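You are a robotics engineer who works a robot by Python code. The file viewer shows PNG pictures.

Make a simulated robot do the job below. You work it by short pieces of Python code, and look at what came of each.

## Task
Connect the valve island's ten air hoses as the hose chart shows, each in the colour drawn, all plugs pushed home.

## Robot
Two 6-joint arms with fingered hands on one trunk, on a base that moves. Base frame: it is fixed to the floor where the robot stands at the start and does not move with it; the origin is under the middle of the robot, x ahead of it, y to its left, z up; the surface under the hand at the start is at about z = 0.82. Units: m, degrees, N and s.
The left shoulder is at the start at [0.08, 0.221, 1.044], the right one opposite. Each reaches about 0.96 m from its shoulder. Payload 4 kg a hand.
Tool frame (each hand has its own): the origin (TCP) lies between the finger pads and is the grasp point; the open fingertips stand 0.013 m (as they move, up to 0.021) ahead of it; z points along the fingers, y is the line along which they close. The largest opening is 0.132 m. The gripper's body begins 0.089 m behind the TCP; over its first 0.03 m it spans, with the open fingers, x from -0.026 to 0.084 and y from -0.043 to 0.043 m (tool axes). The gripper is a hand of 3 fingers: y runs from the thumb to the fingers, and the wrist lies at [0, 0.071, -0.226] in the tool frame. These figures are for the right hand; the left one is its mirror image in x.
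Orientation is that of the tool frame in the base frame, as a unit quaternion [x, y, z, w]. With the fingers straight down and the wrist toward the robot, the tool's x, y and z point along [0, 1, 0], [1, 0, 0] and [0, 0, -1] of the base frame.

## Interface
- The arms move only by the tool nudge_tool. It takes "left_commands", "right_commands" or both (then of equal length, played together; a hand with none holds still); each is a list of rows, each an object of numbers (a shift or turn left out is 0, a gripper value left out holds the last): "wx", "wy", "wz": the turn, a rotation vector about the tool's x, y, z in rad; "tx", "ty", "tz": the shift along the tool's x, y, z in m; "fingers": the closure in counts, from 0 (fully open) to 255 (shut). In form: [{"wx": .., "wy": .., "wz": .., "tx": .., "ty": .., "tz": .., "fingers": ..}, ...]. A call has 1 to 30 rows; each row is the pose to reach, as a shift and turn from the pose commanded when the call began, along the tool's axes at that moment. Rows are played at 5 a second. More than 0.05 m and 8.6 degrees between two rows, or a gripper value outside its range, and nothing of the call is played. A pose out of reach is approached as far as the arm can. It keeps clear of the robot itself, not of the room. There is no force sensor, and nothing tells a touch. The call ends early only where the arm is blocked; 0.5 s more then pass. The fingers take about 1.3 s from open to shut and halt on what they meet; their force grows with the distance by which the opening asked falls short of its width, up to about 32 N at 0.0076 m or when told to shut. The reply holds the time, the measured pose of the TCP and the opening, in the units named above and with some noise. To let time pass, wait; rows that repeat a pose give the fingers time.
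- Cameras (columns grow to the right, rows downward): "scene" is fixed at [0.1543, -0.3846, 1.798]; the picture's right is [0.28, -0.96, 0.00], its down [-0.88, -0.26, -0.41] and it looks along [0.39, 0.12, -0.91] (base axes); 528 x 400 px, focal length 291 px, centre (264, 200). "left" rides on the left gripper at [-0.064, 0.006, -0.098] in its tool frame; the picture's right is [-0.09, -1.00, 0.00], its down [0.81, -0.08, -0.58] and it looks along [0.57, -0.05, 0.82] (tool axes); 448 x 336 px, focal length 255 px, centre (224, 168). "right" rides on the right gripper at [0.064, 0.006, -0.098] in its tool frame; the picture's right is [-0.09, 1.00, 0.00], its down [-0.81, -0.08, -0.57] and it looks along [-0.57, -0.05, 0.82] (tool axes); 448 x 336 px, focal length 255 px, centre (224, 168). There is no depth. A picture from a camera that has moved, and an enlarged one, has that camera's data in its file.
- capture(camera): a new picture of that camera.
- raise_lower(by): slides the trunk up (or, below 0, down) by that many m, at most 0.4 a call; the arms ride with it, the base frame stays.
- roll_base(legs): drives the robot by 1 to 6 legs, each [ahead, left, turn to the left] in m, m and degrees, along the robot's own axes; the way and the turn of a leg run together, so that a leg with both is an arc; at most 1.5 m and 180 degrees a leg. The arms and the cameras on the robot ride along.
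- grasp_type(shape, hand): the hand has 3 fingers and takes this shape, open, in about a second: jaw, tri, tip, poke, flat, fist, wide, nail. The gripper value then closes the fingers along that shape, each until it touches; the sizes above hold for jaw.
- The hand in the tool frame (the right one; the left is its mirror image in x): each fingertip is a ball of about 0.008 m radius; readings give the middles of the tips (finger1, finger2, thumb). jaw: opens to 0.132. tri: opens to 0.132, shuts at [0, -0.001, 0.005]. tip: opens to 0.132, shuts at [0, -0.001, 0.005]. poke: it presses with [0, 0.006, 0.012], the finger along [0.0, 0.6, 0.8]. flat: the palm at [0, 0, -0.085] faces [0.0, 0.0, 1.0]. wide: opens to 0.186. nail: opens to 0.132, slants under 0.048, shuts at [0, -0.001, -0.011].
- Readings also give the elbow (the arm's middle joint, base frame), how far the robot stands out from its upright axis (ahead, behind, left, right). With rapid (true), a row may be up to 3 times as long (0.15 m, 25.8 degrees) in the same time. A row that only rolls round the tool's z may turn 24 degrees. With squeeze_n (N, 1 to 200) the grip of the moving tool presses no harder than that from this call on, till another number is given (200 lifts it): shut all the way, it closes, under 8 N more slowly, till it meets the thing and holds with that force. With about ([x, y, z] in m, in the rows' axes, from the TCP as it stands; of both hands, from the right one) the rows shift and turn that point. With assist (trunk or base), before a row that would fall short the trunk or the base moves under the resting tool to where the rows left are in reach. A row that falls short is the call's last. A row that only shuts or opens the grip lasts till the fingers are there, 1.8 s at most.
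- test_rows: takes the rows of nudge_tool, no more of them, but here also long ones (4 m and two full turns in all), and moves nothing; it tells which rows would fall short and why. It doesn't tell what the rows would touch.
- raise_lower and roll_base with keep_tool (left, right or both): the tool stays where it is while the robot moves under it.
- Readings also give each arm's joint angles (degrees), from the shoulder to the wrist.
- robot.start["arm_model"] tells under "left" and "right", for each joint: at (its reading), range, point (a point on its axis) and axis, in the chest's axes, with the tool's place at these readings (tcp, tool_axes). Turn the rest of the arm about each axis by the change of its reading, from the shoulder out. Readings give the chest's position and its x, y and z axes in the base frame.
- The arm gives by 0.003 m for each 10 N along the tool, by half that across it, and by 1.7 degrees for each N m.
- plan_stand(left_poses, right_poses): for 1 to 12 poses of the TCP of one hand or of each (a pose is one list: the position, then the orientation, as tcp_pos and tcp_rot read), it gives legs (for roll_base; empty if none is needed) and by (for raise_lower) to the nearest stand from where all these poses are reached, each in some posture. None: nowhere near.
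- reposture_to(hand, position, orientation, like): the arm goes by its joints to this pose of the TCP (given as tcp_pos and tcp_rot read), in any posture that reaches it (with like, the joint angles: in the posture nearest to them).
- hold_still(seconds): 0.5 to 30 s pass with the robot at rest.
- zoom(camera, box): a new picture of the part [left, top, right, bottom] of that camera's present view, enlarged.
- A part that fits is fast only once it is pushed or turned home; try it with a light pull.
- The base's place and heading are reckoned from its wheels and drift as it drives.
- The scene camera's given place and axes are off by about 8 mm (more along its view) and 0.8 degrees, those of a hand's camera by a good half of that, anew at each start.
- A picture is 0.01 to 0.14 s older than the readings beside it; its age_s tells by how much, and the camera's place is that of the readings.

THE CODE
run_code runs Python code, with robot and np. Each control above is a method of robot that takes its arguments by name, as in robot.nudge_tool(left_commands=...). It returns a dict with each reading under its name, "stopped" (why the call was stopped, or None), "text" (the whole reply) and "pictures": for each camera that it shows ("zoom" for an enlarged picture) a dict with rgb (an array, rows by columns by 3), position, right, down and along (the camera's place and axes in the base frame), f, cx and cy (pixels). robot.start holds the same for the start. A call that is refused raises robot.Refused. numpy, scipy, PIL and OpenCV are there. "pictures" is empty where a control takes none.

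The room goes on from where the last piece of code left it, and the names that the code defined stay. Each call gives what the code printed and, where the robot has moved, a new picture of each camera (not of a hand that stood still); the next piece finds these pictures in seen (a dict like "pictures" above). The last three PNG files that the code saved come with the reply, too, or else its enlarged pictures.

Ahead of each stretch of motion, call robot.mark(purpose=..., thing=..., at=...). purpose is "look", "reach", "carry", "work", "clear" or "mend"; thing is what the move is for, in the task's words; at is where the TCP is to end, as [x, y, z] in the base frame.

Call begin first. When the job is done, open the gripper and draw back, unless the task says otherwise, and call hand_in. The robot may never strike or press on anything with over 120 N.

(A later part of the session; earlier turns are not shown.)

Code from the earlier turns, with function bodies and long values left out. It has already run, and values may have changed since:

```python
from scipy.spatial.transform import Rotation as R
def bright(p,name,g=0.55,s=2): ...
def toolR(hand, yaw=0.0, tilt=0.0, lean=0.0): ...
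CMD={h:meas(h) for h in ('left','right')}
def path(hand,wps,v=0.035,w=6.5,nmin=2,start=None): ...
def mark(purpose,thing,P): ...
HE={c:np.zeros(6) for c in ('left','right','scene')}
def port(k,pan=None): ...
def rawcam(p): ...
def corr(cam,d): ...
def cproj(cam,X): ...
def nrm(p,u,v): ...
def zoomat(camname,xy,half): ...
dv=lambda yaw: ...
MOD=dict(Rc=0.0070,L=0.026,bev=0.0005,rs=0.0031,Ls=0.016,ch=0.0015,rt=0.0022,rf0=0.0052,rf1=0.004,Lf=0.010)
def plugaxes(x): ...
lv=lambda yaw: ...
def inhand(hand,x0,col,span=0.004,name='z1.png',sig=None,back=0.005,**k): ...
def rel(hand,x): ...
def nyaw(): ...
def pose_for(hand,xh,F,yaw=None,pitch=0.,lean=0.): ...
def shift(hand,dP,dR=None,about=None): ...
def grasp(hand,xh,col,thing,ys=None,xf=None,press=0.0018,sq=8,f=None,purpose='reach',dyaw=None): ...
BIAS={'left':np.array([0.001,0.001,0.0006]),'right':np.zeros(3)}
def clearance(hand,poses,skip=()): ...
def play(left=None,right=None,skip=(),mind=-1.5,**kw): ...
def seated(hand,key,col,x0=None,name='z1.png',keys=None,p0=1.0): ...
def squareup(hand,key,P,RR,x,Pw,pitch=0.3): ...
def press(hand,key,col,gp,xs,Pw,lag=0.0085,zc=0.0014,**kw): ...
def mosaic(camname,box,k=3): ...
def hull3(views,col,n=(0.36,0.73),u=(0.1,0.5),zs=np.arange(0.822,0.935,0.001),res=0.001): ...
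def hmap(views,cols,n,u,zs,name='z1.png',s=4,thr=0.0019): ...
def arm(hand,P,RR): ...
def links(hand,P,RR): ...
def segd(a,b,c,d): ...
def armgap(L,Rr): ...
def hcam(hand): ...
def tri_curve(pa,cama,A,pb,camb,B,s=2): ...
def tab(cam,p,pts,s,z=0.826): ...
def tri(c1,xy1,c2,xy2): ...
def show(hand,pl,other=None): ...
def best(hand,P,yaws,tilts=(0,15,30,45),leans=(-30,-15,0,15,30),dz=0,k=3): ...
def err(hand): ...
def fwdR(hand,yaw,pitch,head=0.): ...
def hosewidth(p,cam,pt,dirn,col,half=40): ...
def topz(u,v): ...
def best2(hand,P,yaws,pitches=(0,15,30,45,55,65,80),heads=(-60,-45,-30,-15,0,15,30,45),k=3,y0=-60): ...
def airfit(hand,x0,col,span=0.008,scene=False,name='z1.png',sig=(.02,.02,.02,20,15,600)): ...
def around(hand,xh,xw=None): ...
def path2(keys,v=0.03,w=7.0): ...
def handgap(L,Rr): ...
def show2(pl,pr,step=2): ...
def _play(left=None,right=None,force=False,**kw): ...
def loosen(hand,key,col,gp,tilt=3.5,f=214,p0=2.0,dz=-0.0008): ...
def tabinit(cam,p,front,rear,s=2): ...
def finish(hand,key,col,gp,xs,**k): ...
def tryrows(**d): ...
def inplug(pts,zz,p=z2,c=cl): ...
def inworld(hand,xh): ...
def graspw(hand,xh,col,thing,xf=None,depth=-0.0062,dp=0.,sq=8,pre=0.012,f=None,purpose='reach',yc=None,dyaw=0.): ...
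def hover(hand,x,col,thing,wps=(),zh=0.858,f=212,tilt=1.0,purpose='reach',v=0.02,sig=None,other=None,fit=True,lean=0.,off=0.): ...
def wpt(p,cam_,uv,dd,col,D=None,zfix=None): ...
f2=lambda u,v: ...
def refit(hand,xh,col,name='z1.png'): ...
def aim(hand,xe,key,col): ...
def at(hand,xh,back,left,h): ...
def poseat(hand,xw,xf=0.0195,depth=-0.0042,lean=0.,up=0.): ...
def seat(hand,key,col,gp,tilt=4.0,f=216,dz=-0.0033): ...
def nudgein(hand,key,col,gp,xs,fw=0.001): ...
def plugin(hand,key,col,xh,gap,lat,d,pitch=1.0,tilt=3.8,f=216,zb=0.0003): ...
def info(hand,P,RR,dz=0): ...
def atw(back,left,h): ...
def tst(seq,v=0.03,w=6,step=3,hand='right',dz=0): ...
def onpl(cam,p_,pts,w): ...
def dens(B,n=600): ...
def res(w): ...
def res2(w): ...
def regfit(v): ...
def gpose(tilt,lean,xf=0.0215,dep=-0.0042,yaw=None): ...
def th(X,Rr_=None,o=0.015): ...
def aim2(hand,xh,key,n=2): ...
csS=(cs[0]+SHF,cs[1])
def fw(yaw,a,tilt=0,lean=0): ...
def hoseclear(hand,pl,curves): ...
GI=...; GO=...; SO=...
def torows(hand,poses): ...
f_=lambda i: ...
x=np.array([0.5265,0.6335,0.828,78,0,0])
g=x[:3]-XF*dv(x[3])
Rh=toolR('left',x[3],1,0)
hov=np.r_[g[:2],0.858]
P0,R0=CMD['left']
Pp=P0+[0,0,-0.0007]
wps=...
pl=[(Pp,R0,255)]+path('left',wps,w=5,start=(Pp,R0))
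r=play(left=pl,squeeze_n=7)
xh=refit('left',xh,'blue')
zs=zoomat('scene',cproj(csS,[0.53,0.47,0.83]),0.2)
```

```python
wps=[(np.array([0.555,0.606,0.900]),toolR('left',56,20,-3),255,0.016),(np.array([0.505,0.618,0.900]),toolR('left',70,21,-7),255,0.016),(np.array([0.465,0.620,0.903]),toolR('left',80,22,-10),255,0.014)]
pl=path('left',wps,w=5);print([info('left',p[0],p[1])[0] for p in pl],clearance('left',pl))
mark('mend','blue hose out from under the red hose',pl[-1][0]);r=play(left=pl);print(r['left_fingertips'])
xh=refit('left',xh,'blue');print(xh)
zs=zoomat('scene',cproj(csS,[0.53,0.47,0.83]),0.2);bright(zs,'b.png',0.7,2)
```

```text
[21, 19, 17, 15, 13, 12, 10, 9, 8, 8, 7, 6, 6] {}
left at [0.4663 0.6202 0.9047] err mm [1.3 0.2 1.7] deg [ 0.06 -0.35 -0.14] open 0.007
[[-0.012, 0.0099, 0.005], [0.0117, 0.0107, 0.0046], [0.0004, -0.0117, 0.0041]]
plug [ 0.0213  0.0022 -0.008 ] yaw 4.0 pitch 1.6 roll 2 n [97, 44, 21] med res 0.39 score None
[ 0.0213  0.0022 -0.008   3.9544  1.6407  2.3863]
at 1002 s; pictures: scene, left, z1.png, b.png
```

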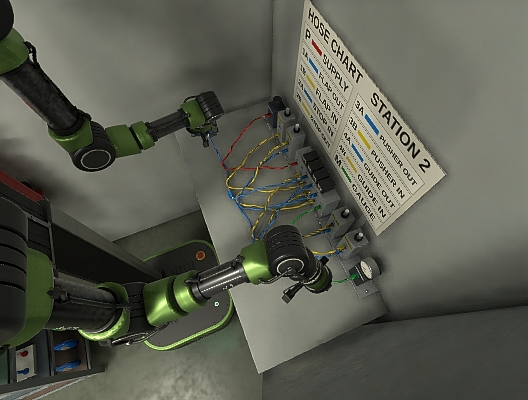

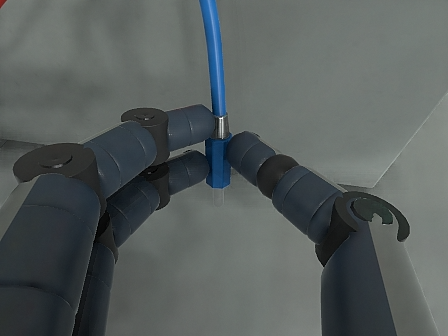

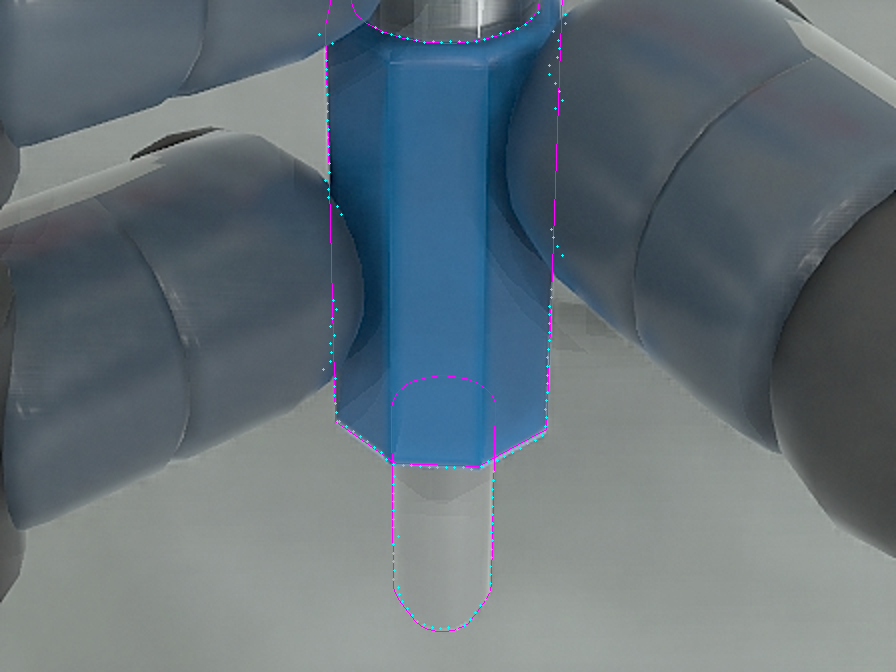

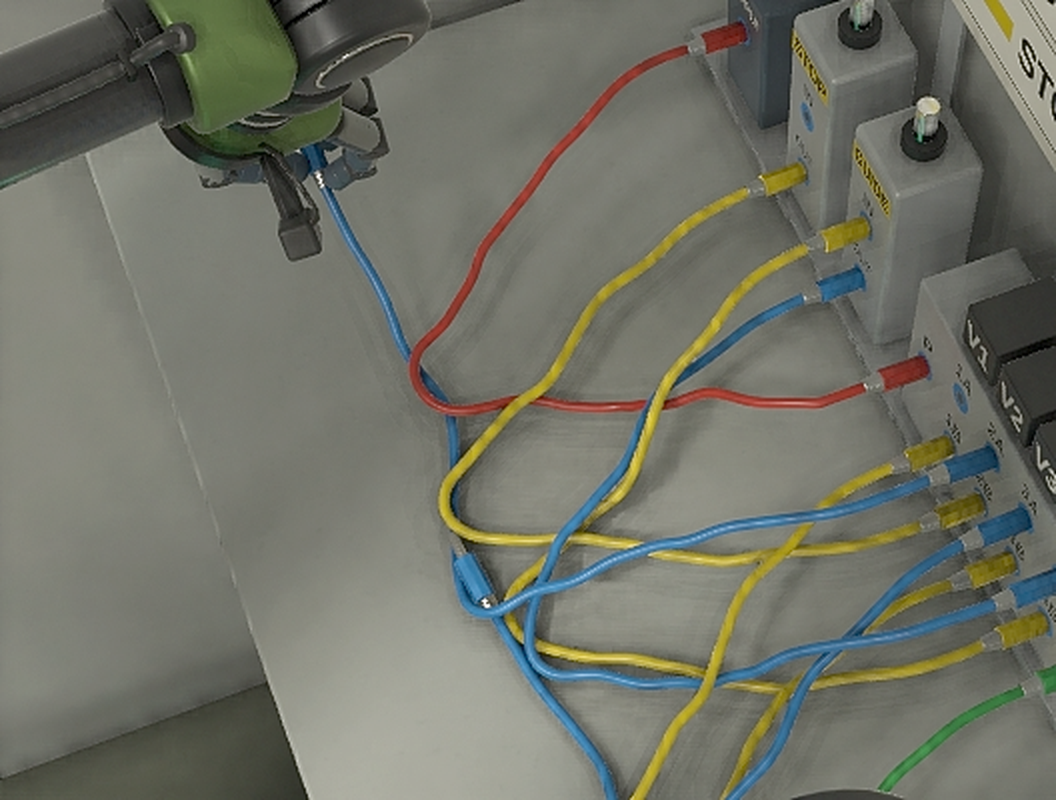

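```python
wps=[(np.array([0.432,0.619,0.893]),toolR('left',90,22,-13),255,0.012),(np.array([0.402,0.612,0.885]),toolR('left',100,21,-15),255,0.012)]
pl=path('left',wps,w=5);print([info('left',p[0],p[1])[:2] for p in pl],clearance('left',pl),tryrows(left=pl).splitlines()[0])
mark('mend','blue hose out from under the red hose',pl[-1][0]);r=play(left=pl);print(r['left_fingertips'])
xh=refit('left',xh,'blue');print(xh)
zs=zoomat('scene',cproj(csS,[0.50,0.47,0.83]),0.15);bright(zs,'b.png',0.7,2)
```

```text
[(6, [11.0, -7.0, 93.0, -28.0, -109.0, -13.0]), (6, [11.0, -8.0, 94.0, -26.0, -109.0, -11.0]), (6, [11.0, -9.0, 94.0, -25.0, -109.0, -8.0]), (7, [12.0, -11.0, 95.0, -24.0, -108.0, -5.0]), (7, [12.0, -12.0, 96.0, -22.0, -108.0, -2.0]), (7, [13.0, -13.0, 96.0, -20.0, -108.0, 1.0]), (7, [13.0, -14.0, 97.0, -19.0, -108.0, 4.0]), (7, [13.0, -14.0, 97.0, -18.0, -108.0, 5.0])] {} every row is in reach
left at [0.4032 0.61   0.8852] err mm [ 1.2 -2.   0.2] deg [ 0.06  0.02 -0.23] open 0.007
[[-0.012, 0.0099, 0.005], [0.0117, 0.0115, 0.0065], [0.0004, -0.0117, 0.0041]]
plug [ 0.0213  0.0021 -0.0081] yaw 3.6 pitch 1.3 roll 3 n [93, 44, 21] med res 0.31 score None
[ 0.0213  0.0021 -0.0081  3.6312  1.3343  2.5718]
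at 1004 s; pictures: scene, left, z1.png, b.png
```

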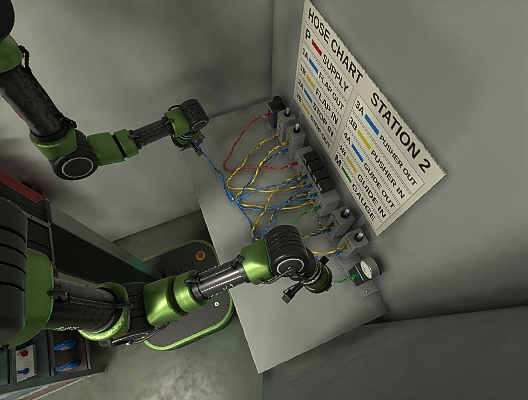

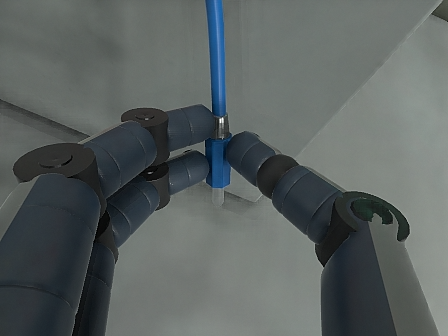

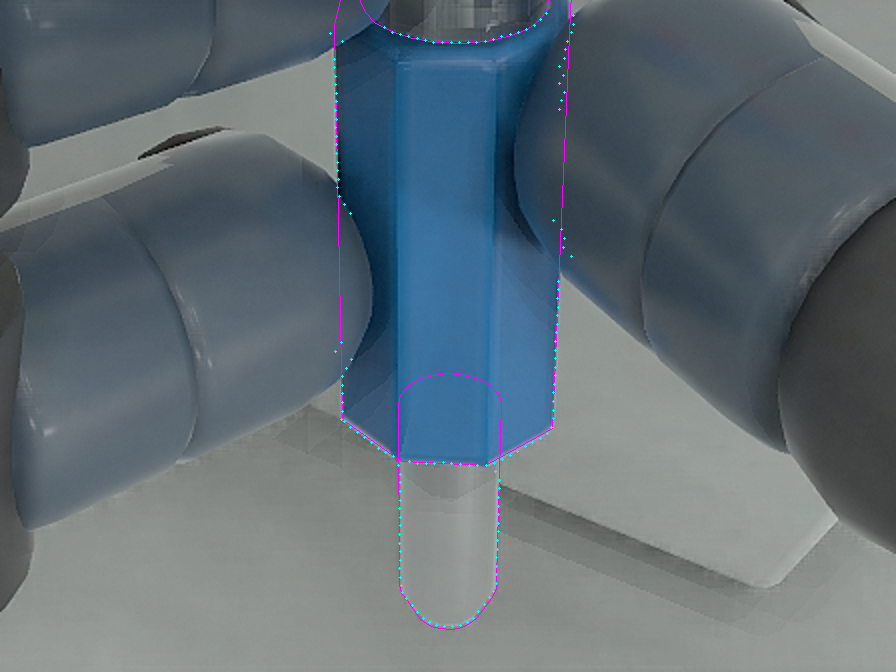

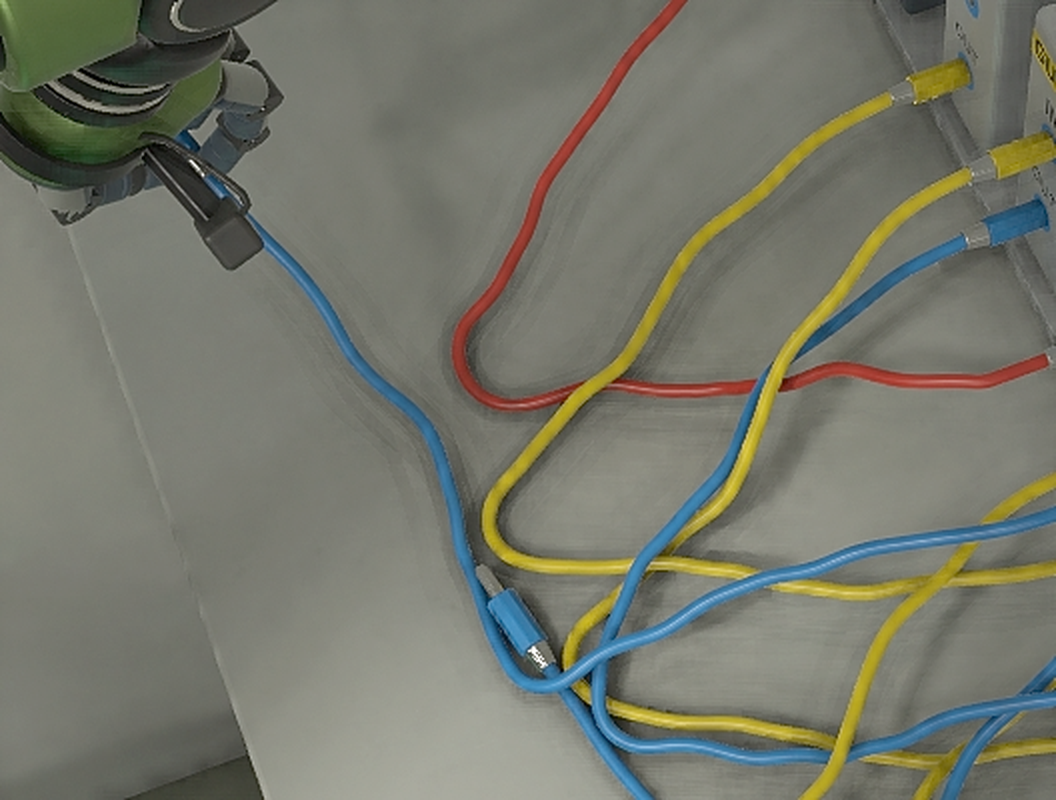

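```python
wps=[(np.array([0.412,0.606,0.928]),toolR('left',98,28,-15),255,0.012),(np.array([0.432,0.597,0.968]),toolR('left',93,34,-15),255,0.012)]
pl=path('left',wps,w=5);print([info('left',p[0],p[1])[0] for p in pl],clearance('left',pl),tryrows(left=pl).splitlines()[0])
wp2=[(np.array([0.50,0.596,0.968]),toolR('left',76,34,-12),255,0.016),(np.array([0.57,0.578,0.957]),toolR('left',55,30,-6),255,0.016),(np.array([0.625,0.552,0.935]),toolR('left',32,22,0),255,0.016)]
p2=path('left',wp2,w=5,start=pl[-1][:2]);print([info('left',p[0],p[1])[0] for p in p2])
```

```text
[6, 4, 3, 1, -1, -2, -4, -5, -6, -7] {} left hand would fall short: row 6, 7, 8, 9, 10 (row 6: joint 5 at its end (1 is at the shoulder); short by 0.012 m and 2.0 degrees; no clear posture reaches the last pose from here; it does with the base 0.0 m ahead and -0.1 to the left; it does with the tool turned by [1.0, -15.0, -3.0] degrees about the base axes; with assist the robot looks for a place from which the rows are in reach)
[-6, -5, -4, -3, -1, 0, 2, 4, 6, 8, 10, 12, 14, 16, 18, 19]
at 1004 s; pictures: scene
```

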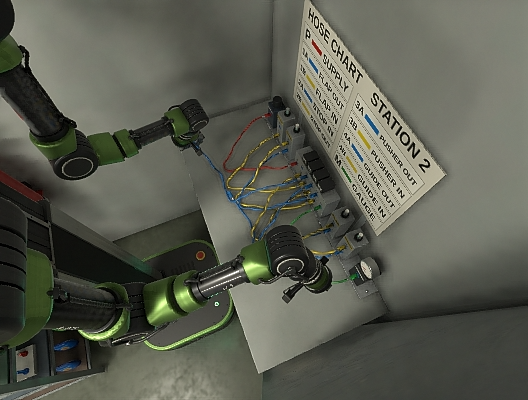

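```python
wps=[(np.array([0.412,0.606,0.928]),toolR('left',94,28,-21),255,0.012),(np.array([0.432,0.597,0.966]),toolR('left',86,33,-26),255,0.012)]
pl=path('left',wps,w=5);print([info('left',p[0],p[1])[:2] for p in pl][::3],clearance('left',pl));t=tryrows(left=pl).splitlines()[0];print(t)
if t.startswith('every'):
    mark('carry','blue hose plug to STOP IN',port('STOP IN')+[-0.045,0,0.007]);r=play(left=pl);print(r['left_fingertips'])
    xh=refit('left',xh,'blue');print(xh)
    zs=zoomat('scene',cproj(csS,[0.50,0.47,0.83]),0.15);bright(zs,'b.png',0.7,2)
```

```text
[(7, [12.0, -15.0, 98.0, -19.0, -108.0, 6.0]), (7, [7.0, -18.0, 105.0, -22.0, -108.0, 8.0]), (8, [3.0, -20.0, 110.0, -26.0, -107.0, 9.0])] {}
every row is in reach
left at [0.4338 0.5955 0.9671] err mm [ 1.8 -1.5  1.1] deg [ 0.36 -0.17 -0.03] open 0.0069
[[-0.012, 0.0099, 0.005], [0.0117, 0.0115, 0.0065], [0.0004, -0.0117, 0.0041]]
plug [ 0.0216  0.0021 -0.0085] yaw 3.7 pitch 1.7 roll 2 n [97, 44, 21] med res 0.28 score None
[ 0.0216  0.0021 -0.0085  3.6864  1.6642  2.4839]
at 1007 s; pictures: scene, left, z1.png, b.png
```

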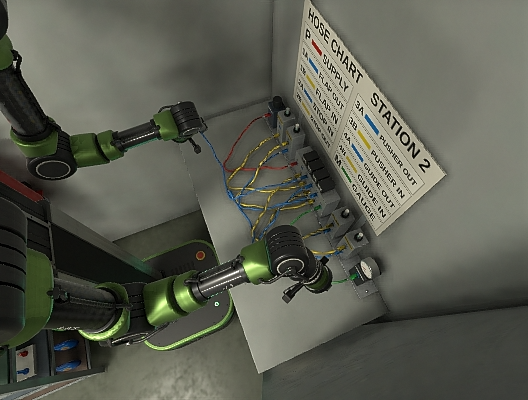

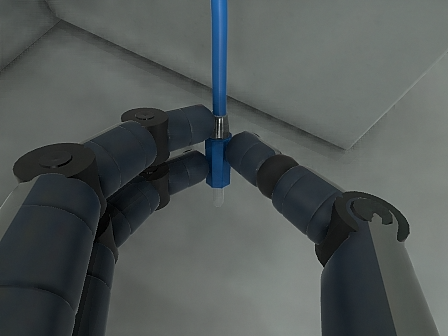

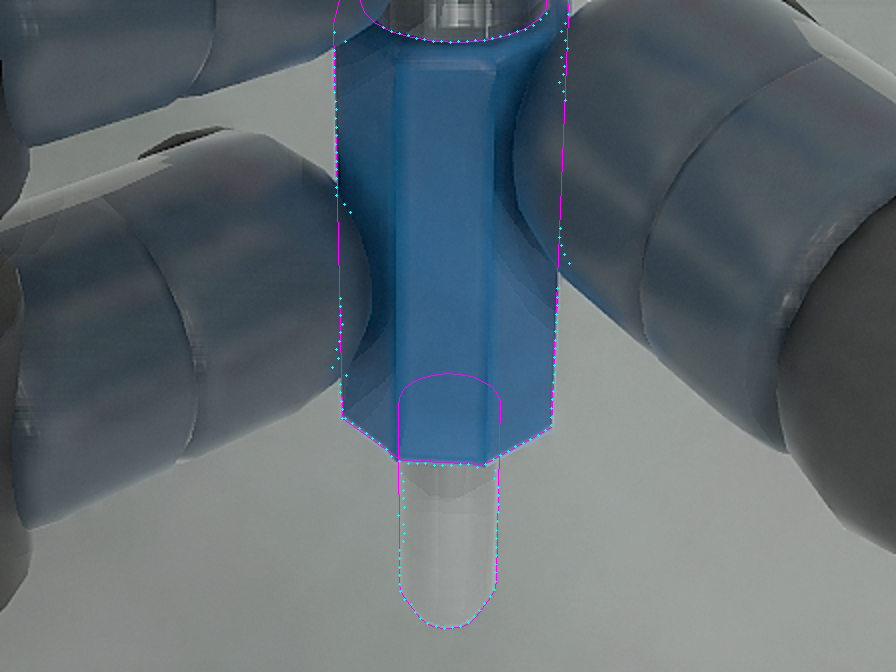

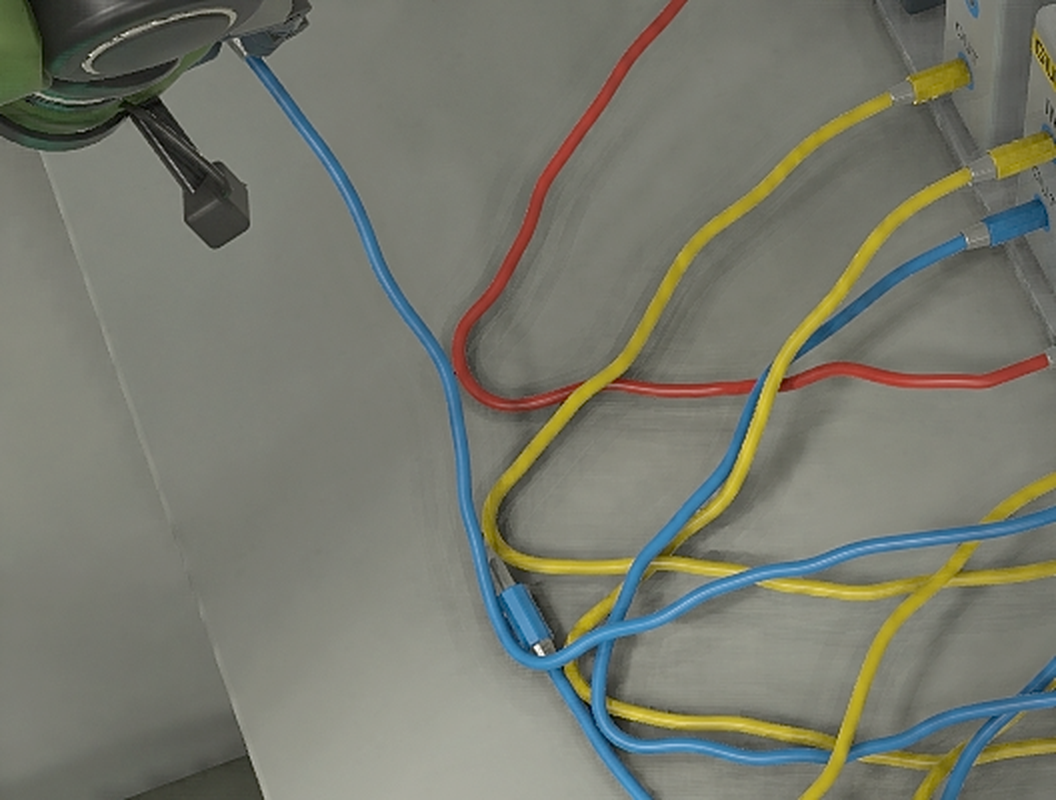

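```python
wp2=[(np.array([0.50,0.598,0.966]),toolR('left',70,33,-19),255,0.016),(np.array([0.57,0.582,0.955]),toolR('left',52,30,-10),255,0.016),(np.array([0.632,0.552,0.930]),toolR('left',30,22,-2),255,0.016)]
pl=path('left',wp2,w=5);print([info('left',p[0],p[1])[0] for p in pl],clearance('left',pl))
r=play(left=pl);print(r['left_fingertips'])
xh=refit('left',xh,'blue');print(xh)
zs=zoomat('scene',cproj(csS,[0.55,0.47,0.83]),0.15);bright(zs,'b.png',0.7,2)
```

```text
[8, 8, 8, 9, 9, 10, 10, 11, 12, 13, 15, 16, 18, 20, 21, 22] {}
left at [0.633  0.5494 0.9313] err mm [ 1.  -2.6  1.3] deg [ 0.4  -0.39 -0.5 ] open 0.007
[[-0.012, 0.0099, 0.005], [0.0117, 0.0115, 0.0065], [0.0004, -0.0117, 0.0041]]
plug [ 0.0211  0.0024 -0.0079] yaw 4.5 pitch 2.2 roll 4 n [91, 45, 18] med res 0.37 score None
[ 0.0211  0.0024 -0.0079  4.545   2.1996  4.4567]
at 1011 s; pictures: scene, left, z1.png, b.png
```

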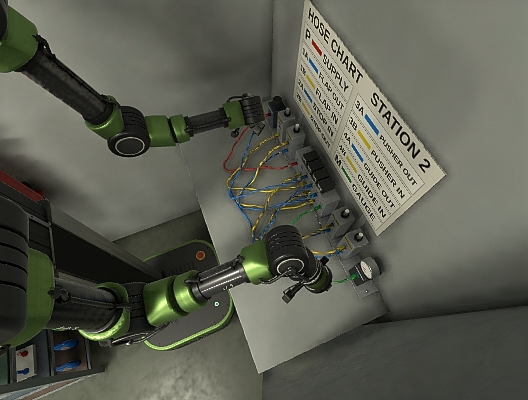

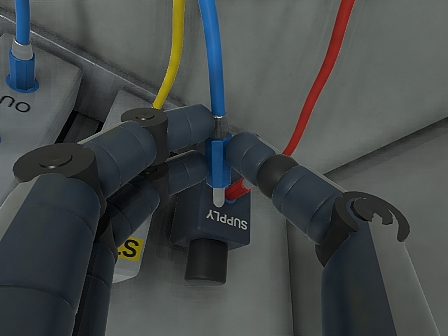

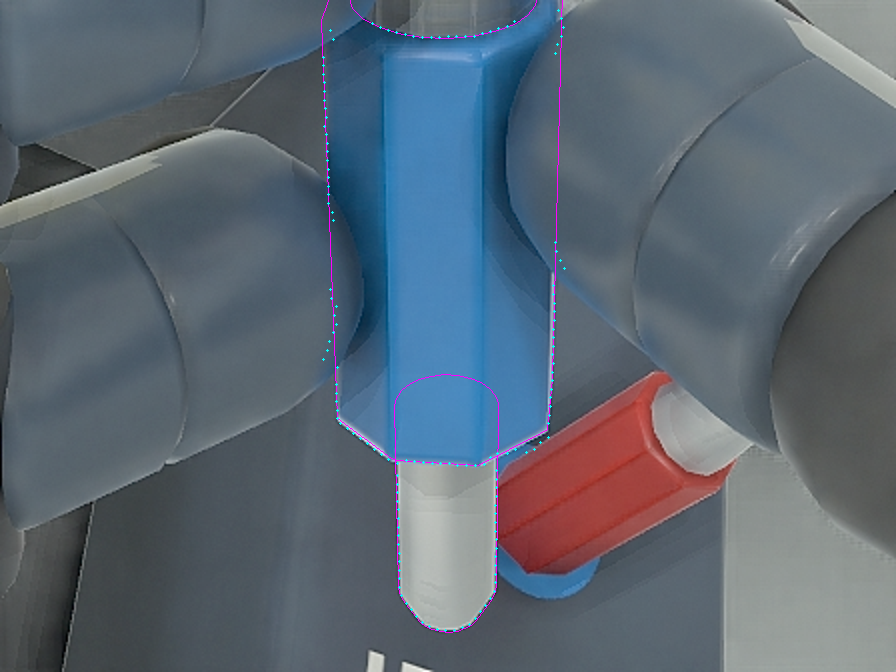

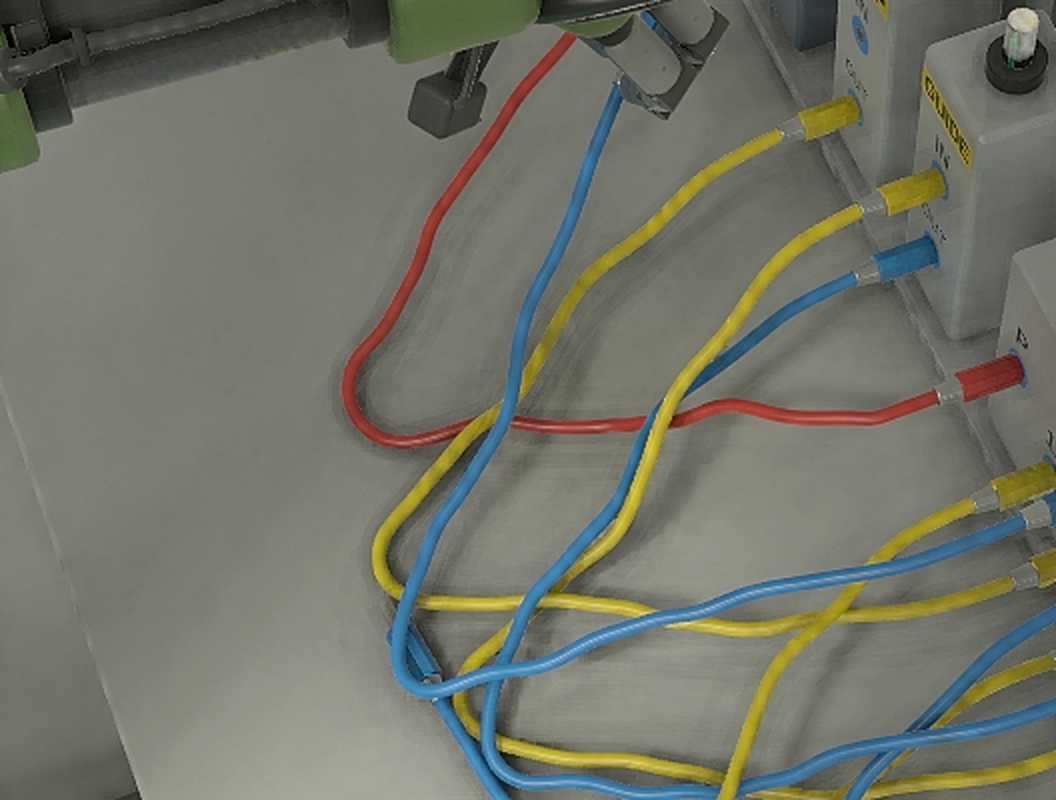

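```python
def tippose(hand,xh,tip,yaw,pitch,lean=0.):
    xe=xh.copy();xe[3]-=yaw
    d=plugaxes([0,0,0,nyaw()+yaw,pitch,0])[:,0]
    P1,R1=pose_for(hand,xe,tip,pitch=pitch,lean=lean);Hh=R1@toolR(hand).T
    t=P1+Hh@(xh[:3]+plugaxes(xh)[:,0]*MOD['Ls']);return P1+(tip-t),R1
nn=dv(nyaw());BIAS['left']=np.array([0.0005,-0.002,0.0012])
P1,R1=tippose('left',xh,port('STOP IN')-nn*0.008,5.0,7.0);P1=P1-BIAS['left']
pl=path('left',[(np.array([0.660,0.535,0.921]),toolR('left',12,12,0),255,0.01),(P1,R1,255,0.008)],w=4.5);print(P1,clearance('left',pl))
r=play(left=pl);print(r['left_fingertips'])
xh,gap,lat,d=aim('left',xh,'STOP IN','blue');print(xh)
```

```text
[0.6826 0.5287 0.9172] {}
left at [0.6833 0.5265 0.9191] err mm [ 0.7 -2.2  1.9] deg [ 0.17 -0.23 -0.07] open 0.007
[[-0.012, 0.0099, 0.005], [0.0124, 0.0108, 0.0056], [0.0004, -0.0117, 0.0041]]
plug [ 0.0215  0.0028 -0.0077] yaw 6.1 pitch 4.3 roll 1 n [97, 46, 17] med res 0.34 score None
left {'STOP IN': [0.8, -0.06, 8.636, 102]}
STOP IN tip gap 7.2 mm, off u 0.36 z 0.80, yaw 6.5 pitch 9.2; body gap 22.6 | hand-cmd [ 1.  -2.4  1.1]
[ 0.0215  0.0028 -0.0077  6.122   4.2998  0.999 ]
at 1013 s; pictures: scene, left, z1.png
```

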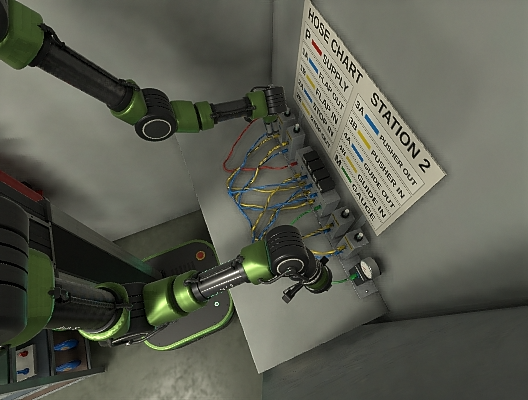

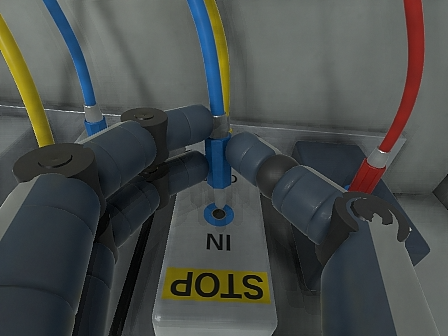

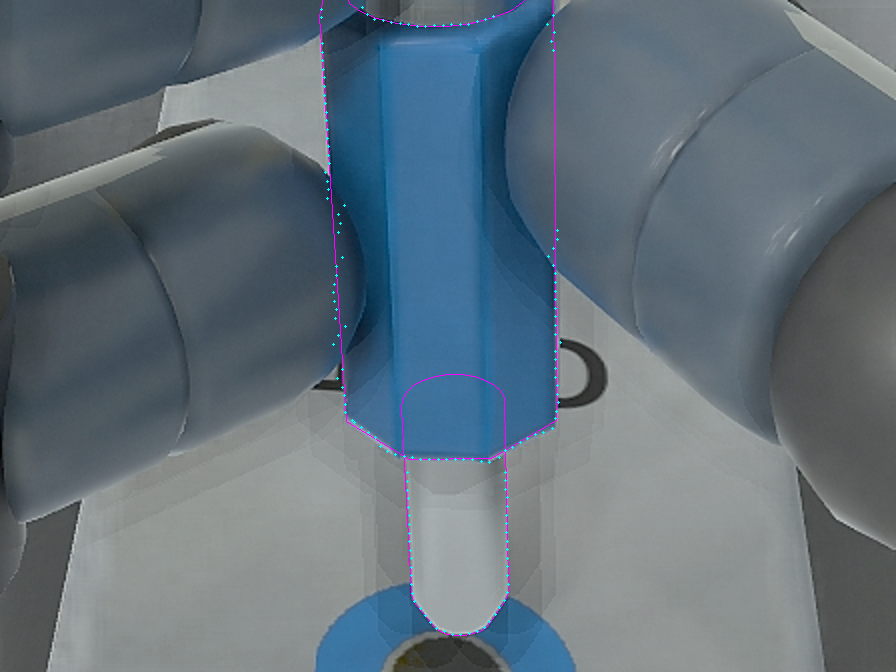

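```python
gap2,lat2,d2=aim2('left',xh,'STOP IN')
g_=(gap+gap2)/2;l_=(lat+lat2)/2-[0,0,0.0002]
P,RR=CMD['left'];Hh=RR@toolR('left').T;tip=P+Hh@(xh[:3]+plugaxes(xh)[:,0]*MOD['Ls'])
def rotto(y,p): return R.from_rotvec(np.cross(d,plugaxes([0,0,0,nyaw()+y,p,0])[:,0])).as_matrix()
Pa,Ra=shift('left',-l_+nn*(g_-0.003),rotto(6,8.5),tip)
Pb,Rb=shift('left',-l_+nn*(g_+0.0035),rotto(4.5,7.0),tip)
Pc,Rc=shift('left',-l_+nn*(g_+0.006),rotto(1.0,3.5),tip)
Pd,Rd=shift('left',-l_+nn*(g_+0.0098),rotto(0,2.0),tip)
pl=path('left',[(Pa,Ra,255,0.004),(Pb,Rb,255,0.004),(Pc,Rc,255,0.003),(Pd,Rd,255,0.003)],w=3);print(len(pl))
mark('work','blue hose plug into STOP IN',Pd);r=play(left=pl,mind=-3);print(r['left_fingertips'])
gp,xs,Pw=seated('left','STOP IN','blue');print(gp,xs)
```

```text
[-0.26 -0.01  0.22] [7.09 0.01 0.36 0.68]
[-0.26 -0.01  0.22] [7.08 0.01 0.37 0.67]
8
left near: {'STOP': 9.7, 'GUIDE': 12.4}
left at [0.6993 0.5302 0.9227] err mm [-0.7 -2.1  1.3] deg [ 0.05 -0.14 -0.23] open 0.0001
[[-0.0123, 0.0045, 0.0053], [0.0119, 0.0029, 0.0049], [0.0003, -0.0052, 0.0023]]
STOP IN body gap -8.8 mm off [-0.2  0. ] yaw 1.2 pitch 0.7 nfer 0 ring (8.577, 67) | in hand [37.   4.8 -6.7] [7.4 3. ] hand-socket [-28.3  -0.5   8.2] hand-cmd [ 0.1 -2.8  1.1]
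-0.008820633710212947 [ 0.037   0.0048 -0.0067  7.382   2.9594 16.7582]
at 1018 s; pictures: scene, left, z1.png
```

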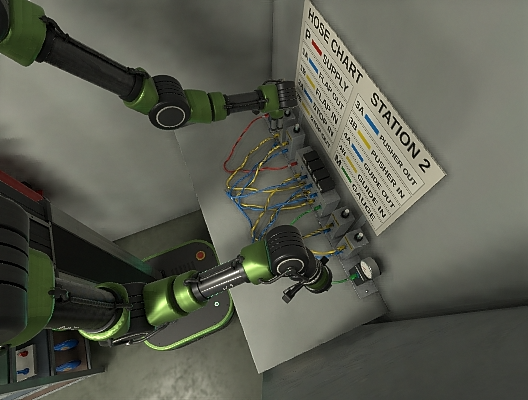

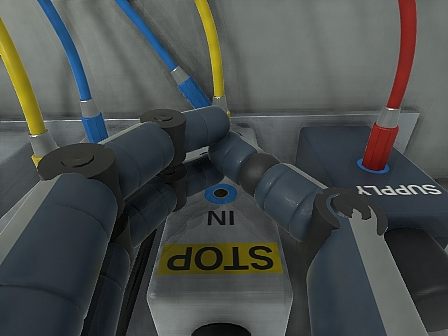

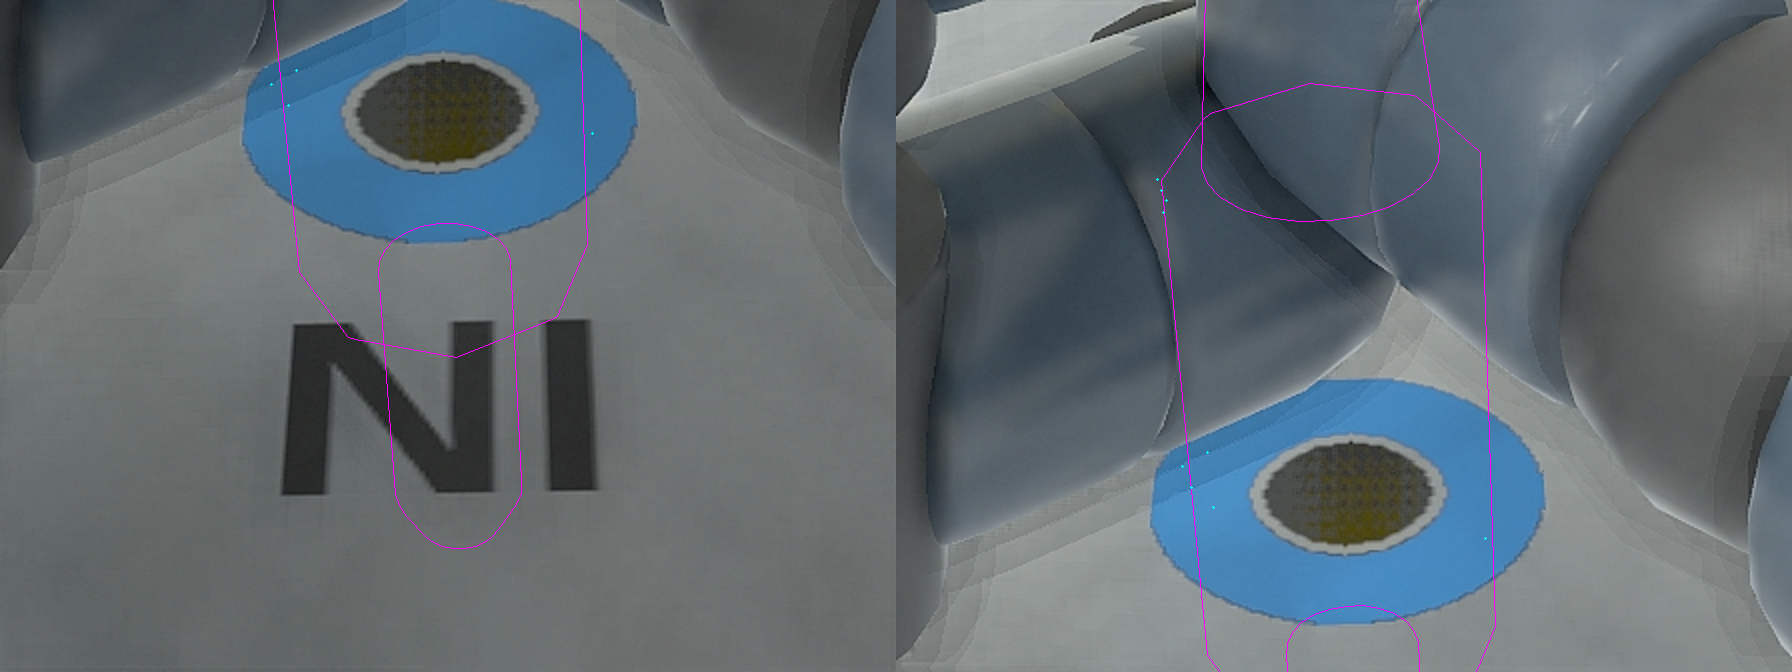

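```python
pa=robot.capture(camera='left')['pictures']['left'];ca=corr(rawcam(pa),HE['left']);bright(pa,'a.png',0.7,2)
zs=zoomat('scene',cproj(csS,[0.55,0.45,0.83]),0.17);bright(zs,'b.png',0.7,2)
z2=zoomat('scene',cproj(csS,[0.66,0.50,0.86]),0.06);bright(z2,'c.png',0.7,2)
```

```text
at 1022 s; pictures: a.png, b.png, c.png
```

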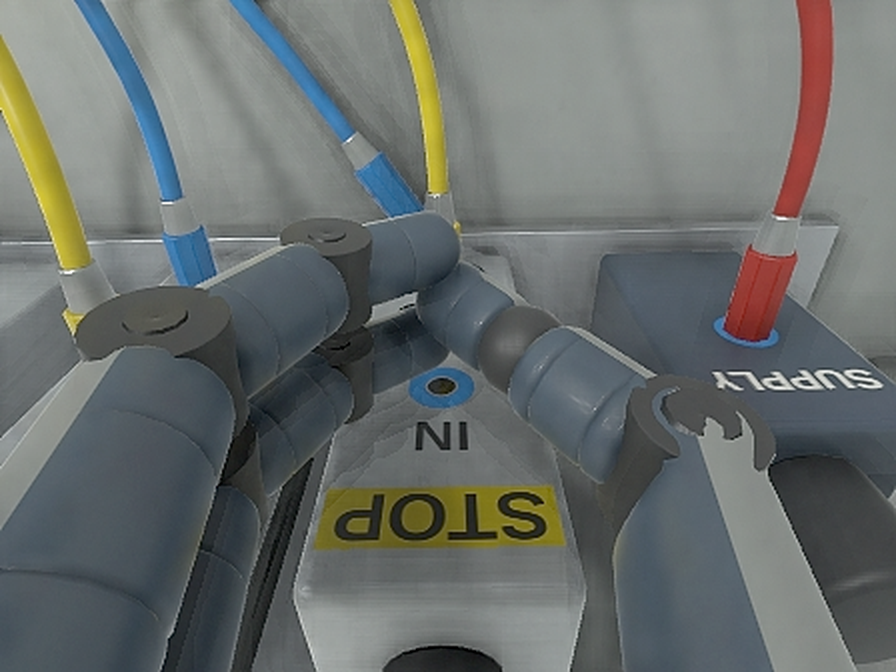

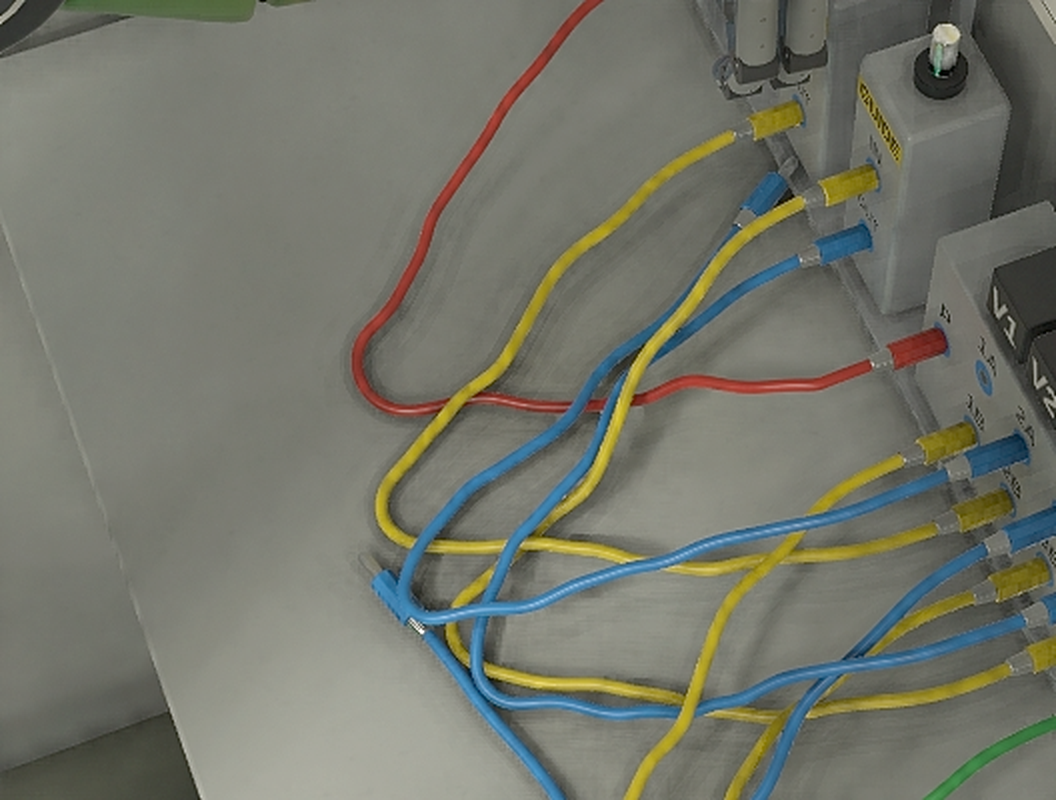

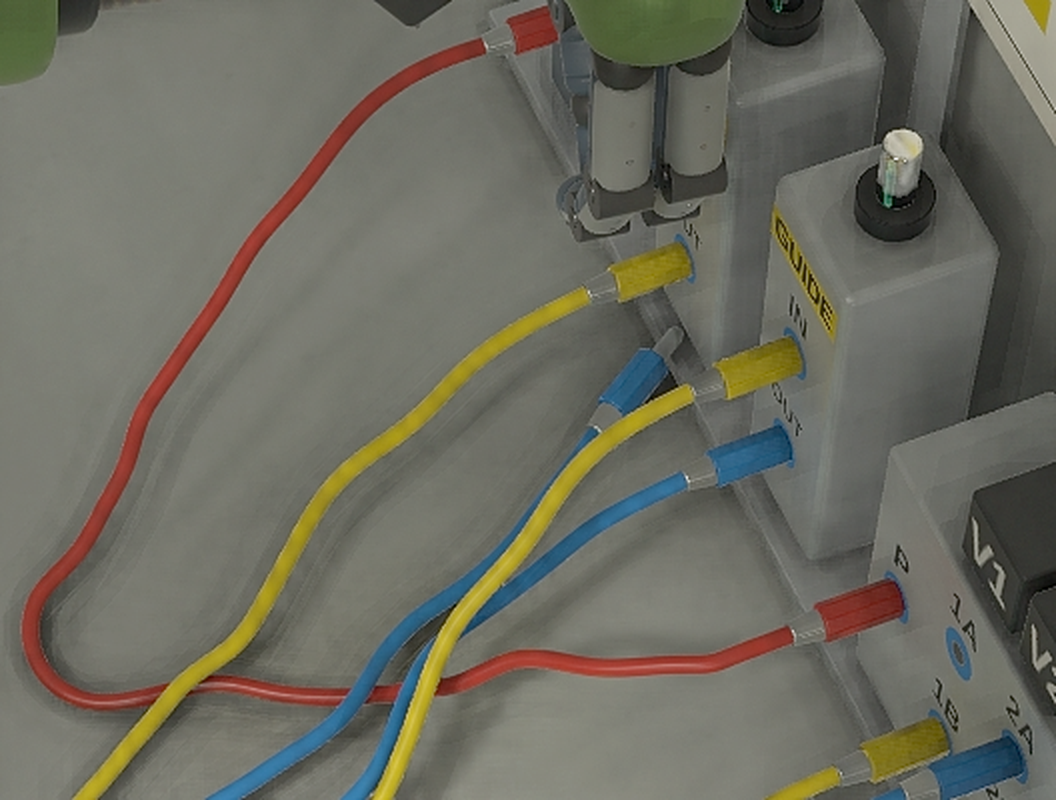

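```python
Fe,e1=tri(ca,nrm(pa,352/2,143/2),csS,nrm(z2,596/2,430/2));Tb,e2=tri(ca,nrm(pa,372/2,168/2),csS,nrm(z2,612/2,408/2));print(Fe,e1,Tb,e2)
B2c=tri_curve(pa,ca,[(345,132),(315,98),(280,55),(245,8)],z2,csS,[(596,430),(560,478),(525,525),(480,575),(420,615),(380,660),(345,715),(290,752),(220,797)])
print('SO');SO2=tri_curve(pa,ca,[(436,185),(430,120),(420,60),(403,5)],z2,csS,[(585,297),(520,328),(465,370),(410,425),(350,470),(300,530)])
print('GO');GO2=tri_curve(pa,ca,[(171,195),(155,130),(125,60),(92,5)],z2,csS,[(685,482),(620,512),(550,560),(480,615),(430,650),(400,710)])
print('GI');GI2=tri_curve(pa,ca,[(72,260),(55,195),(25,115),(3,65)],z2,csS,[(690,396),(620,432),(560,490),(520,550),(465,610),(430,670)])
```

```text
[0.6843 0.501  0.831 ] 0.0010510287503551915 [0.693  0.507  0.8311] 0.0013097459711766109
(345, 132) [0.6811 0.499  0.8311] 0.0
(315, 98) [0.6698 0.4907 0.8322] 0.1
(280, 55) [0.6569 0.4818 0.8323] 0.0
(245, 8) [0.6439 0.4735 0.8315] 0.0
SO
(436, 185) [0.6913 0.5308 0.8627] 0.1
(430, 120) [0.6732 0.5299 0.8606] 0.1
(420, 60) [0.6581 0.5278 0.8569] 0.1
(403, 5) [0.645 0.524 0.855] 0.1
GO
(171, 195) [0.6912 0.4497 0.8642] 0.1
(155, 130) [0.6729 0.4497 0.8612] 0.0
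(125, 60) [0.655  0.4465 0.859 ] 0.0
(92, 5) [0.6422 0.4428 0.8592] 0.1
GI
(72, 260) [0.691  0.4492 0.9121] 0.1
(55, 195) [0.6773 0.4492 0.9085] 0.1
(25, 115) [0.6617 0.4473 0.9043] 0.1
(3, 65) [0.6526 0.4447 0.9008] 0.1
at 1022 s; pictures: none, as the robot has not moved
```

```python
GOf=np.vstack([[0.692,0.45,0.866],GO2[1:],GO[2:]]);GIf=np.vstack([[0.692,0.45,0.914],GI2[1:],GI[3:]]);SOf=np.vstack([[0.692,0.53,0.866],SO2[1:],SO[2:]])
res=[]
for s_ in (0.625,0.635,0.645,0.655,0.665):
    Hp=np.array([s_,np.interp(s_,[0.62,0.6439,0.6569,0.6698],[0.462,0.4735,0.4818,0.4907]),0.832])
    for yaw in (10,20,30):
        for lean in (0,-6,-12):
            for tilt in (0,):
                for off in (0,0.003):
                    RR=toolR('left',yaw,tilt,lean);P=Hp-RR[:,2]*0.0045+lv(yaw)*off
                    c=hoseclear('left',[(P,RR,234)],[GOf,GIf,SOf]);res.append((min(a[0] for a in c),s_,yaw,lean,off,[float(a[0]) for a in c]))
res.sort(reverse=True)
for a in res[:25]: print(a)
```

```text
(np.float64(-5.9), 0.655, 10, -12, 0, [-2.1, -4.6, -5.9])
(np.float64(-6.8), 0.665, 10, -6, 0, [-0.9, -6.8, -6.2])
(np.float64(-6.9), 0.665, 30, -6, 0.003, [-1.1, -4.8, -6.9])
(np.float64(-6.9), 0.665, 20, -6, 0, [-2.6, -6.9, -6.0])
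(np.float64(-6.9), 0.645, 20, -12, 0.003, [-3.8, -6.9, -6.0])
(np.float64(-7.0), 0.655, 20, -12, 0, [-3.4, -7.0, -6.1])
(np.float64(-7.4), 0.645, 10, -12, 0.003, [-3.5, -7.4, -5.6])
(np.float64(-7.6), 0.665, 30, -6, 0, [-3.6, -7.6, -4.8])
(np.float64(-7.8), 0.645, 30, -12, 0.003, [-5.3, -7.8, -4.7])
(np.float64(-7.9), 0.655, 30, -12, 0.003, [-1.8, -5.4, -7.9])
(np.float64(-8.2), 0.665, 20, -6, 0.003, [-0.0, -4.9, -8.2])
(np.float64(-8.3), 0.655, 30, -12, 0, [-4.6, -8.3, -5.4])
(np.float64(-8.4), 0.645, 20, -12, 0, [-6.7, -8.4, -3.3])
(np.float64(-8.5), 0.665, 30, -12, 0, [0.2, -2.7, -8.5])
(np.float64(-8.6), 0.655, 10, -6, 0.003, [-3.4, -8.6, -4.9])
(np.float64(-8.7), 0.655, 10, -12, 0.003, [0.9, -2.4, -8.7])
(np.float64(-8.9), 0.665, 10, -6, 0.003, [1.8, -4.2, -8.9])
(np.float64(-8.9), 0.655, 20, -12, 0.003, [-0.5, -4.0, -8.9])
(np.float64(-9.0), 0.635, 20, -12, 0.003, [-4.6, -9.0, -4.1])
(np.float64(-9.2), 0.665, 10, -12, 0, [3.0, -1.0, -9.2])
(np.float64(-9.2), 0.625, 20, 0, 0, [-9.2, -3.5, 9.2])
(np.float64(-9.2), 0.625, 10, -12, 0.003, [-7.7, -9.2, -2.4])
(np.float64(-9.4), 0.645, 10, 0, 0, [-9.4, -8.7, 5.2])
(np.float64(-9.5), 0.665, 20, -12, 0, [1.2, -2.4, -9.5])
(np.float64(-9.5), 0.655, 30, 0, 0, [-9.5, -8.9, 3.1])
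at 1022 s; pictures: none, as the robot has not moved
```

```python
Rp=toolR('left',22,0,-10);Hp=np.array([0.655,0.4806,0.8328]);gP=Hp-Rp[:,2]*0.0045-BIAS['left']
hov=gP-Rp[:,2]*0.028
pl=path('left',[(np.array([0.668,0.508,0.915]),toolR('left',10,2,-5),242,0.014),(hov,Rp,234,0.014)])
print([info('left',p[0],p[1])[0] for p in pl],hoseclear('left',pl,[GOf,GIf,SOf]))
mark('mend','blue hose near the plug for STOP IN',gP);r=play(left=pl);print(r['left_fingertips'])
pb,cb=pa,ca
pa=robot.capture(camera='left')['pictures']['left'];ca=corr(rawcam(pa),HE['left']);bright(pa,'a.png',0.7,2)
```

```text
[34, 31, 28, 26, 25, 25, 26, 28, 29] [(np.float64(11.9), 8), (np.float64(-1.3), 8), (np.float64(7.0), 8)]
left near: {'STOP': 14.2, 'GUIDE': 14.1, 'plug GUIDE OUT': 11.3, 'plug GUIDE IN': -1.8}
Traceback (most recent call last):
  File "code484", line 6, in <module>
    mark('mend','blue hose near the plug for STOP IN',gP);r=play(left=pl);print(r['left_fingertips'])
                                                            ~~~~^^^^^^^^^
  File "code56", line 11, in play
    if c and min(c.values())<mind: raise Exception('too near')
                                   ^^^^^^^^^^^^^^^^^^^^^^^^^^^
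Exception: too near
at 1022 s; pictures: none, as the robot has not moved
```

```python
Rp=toolR('left',19,0,-12);Hp=np.array([0.651,0.4782,0.8332]);gP=Hp-Rp[:,2]*0.0045-BIAS['left']
hov=gP-Rp[:,2]*0.026+[0,0.002,0]
pl=path('left',[(np.array([0.664,0.508,0.915]),toolR('left',10,2,-6),242,0.014),(hov,Rp,234,0.014)])
print([info('left',p[0],p[1])[0] for p in pl],hoseclear('left',pl,[GOf,GIf,SOf]))
mark('mend','blue hose near the plug for STOP IN',gP);r=play(left=pl);print(r['left_fingertips'])
pb,cb=pa,ca
pa=robot.capture(camera='left')['pictures']['left'];ca=corr(rawcam(pa),HE['left']);bright(pa,'a.png',0.7,2)
```

```text
[34, 31, 28, 26, 25, 26, 27, 29, 30] [(np.float64(13.5), 8), (np.float64(2.2), 8), (np.float64(4.2), 8)]
left near: {'STOP': 14.8, 'GUIDE': 14.7, 'plug GUIDE OUT': 13.9, 'plug GUIDE IN': 3.4}
left at [0.6513 0.4864 0.8628] err mm [ 2.9 -1.8  1. ] deg [-0.02 -0.28 -0.07] open 0.0121
[[-0.0116, 0.0137, 0.0053], [0.0114, 0.0123, 0.0051], [0.0001, -0.0135, 0.0041]]
at 1025 s; pictures: scene, left, a.png
```

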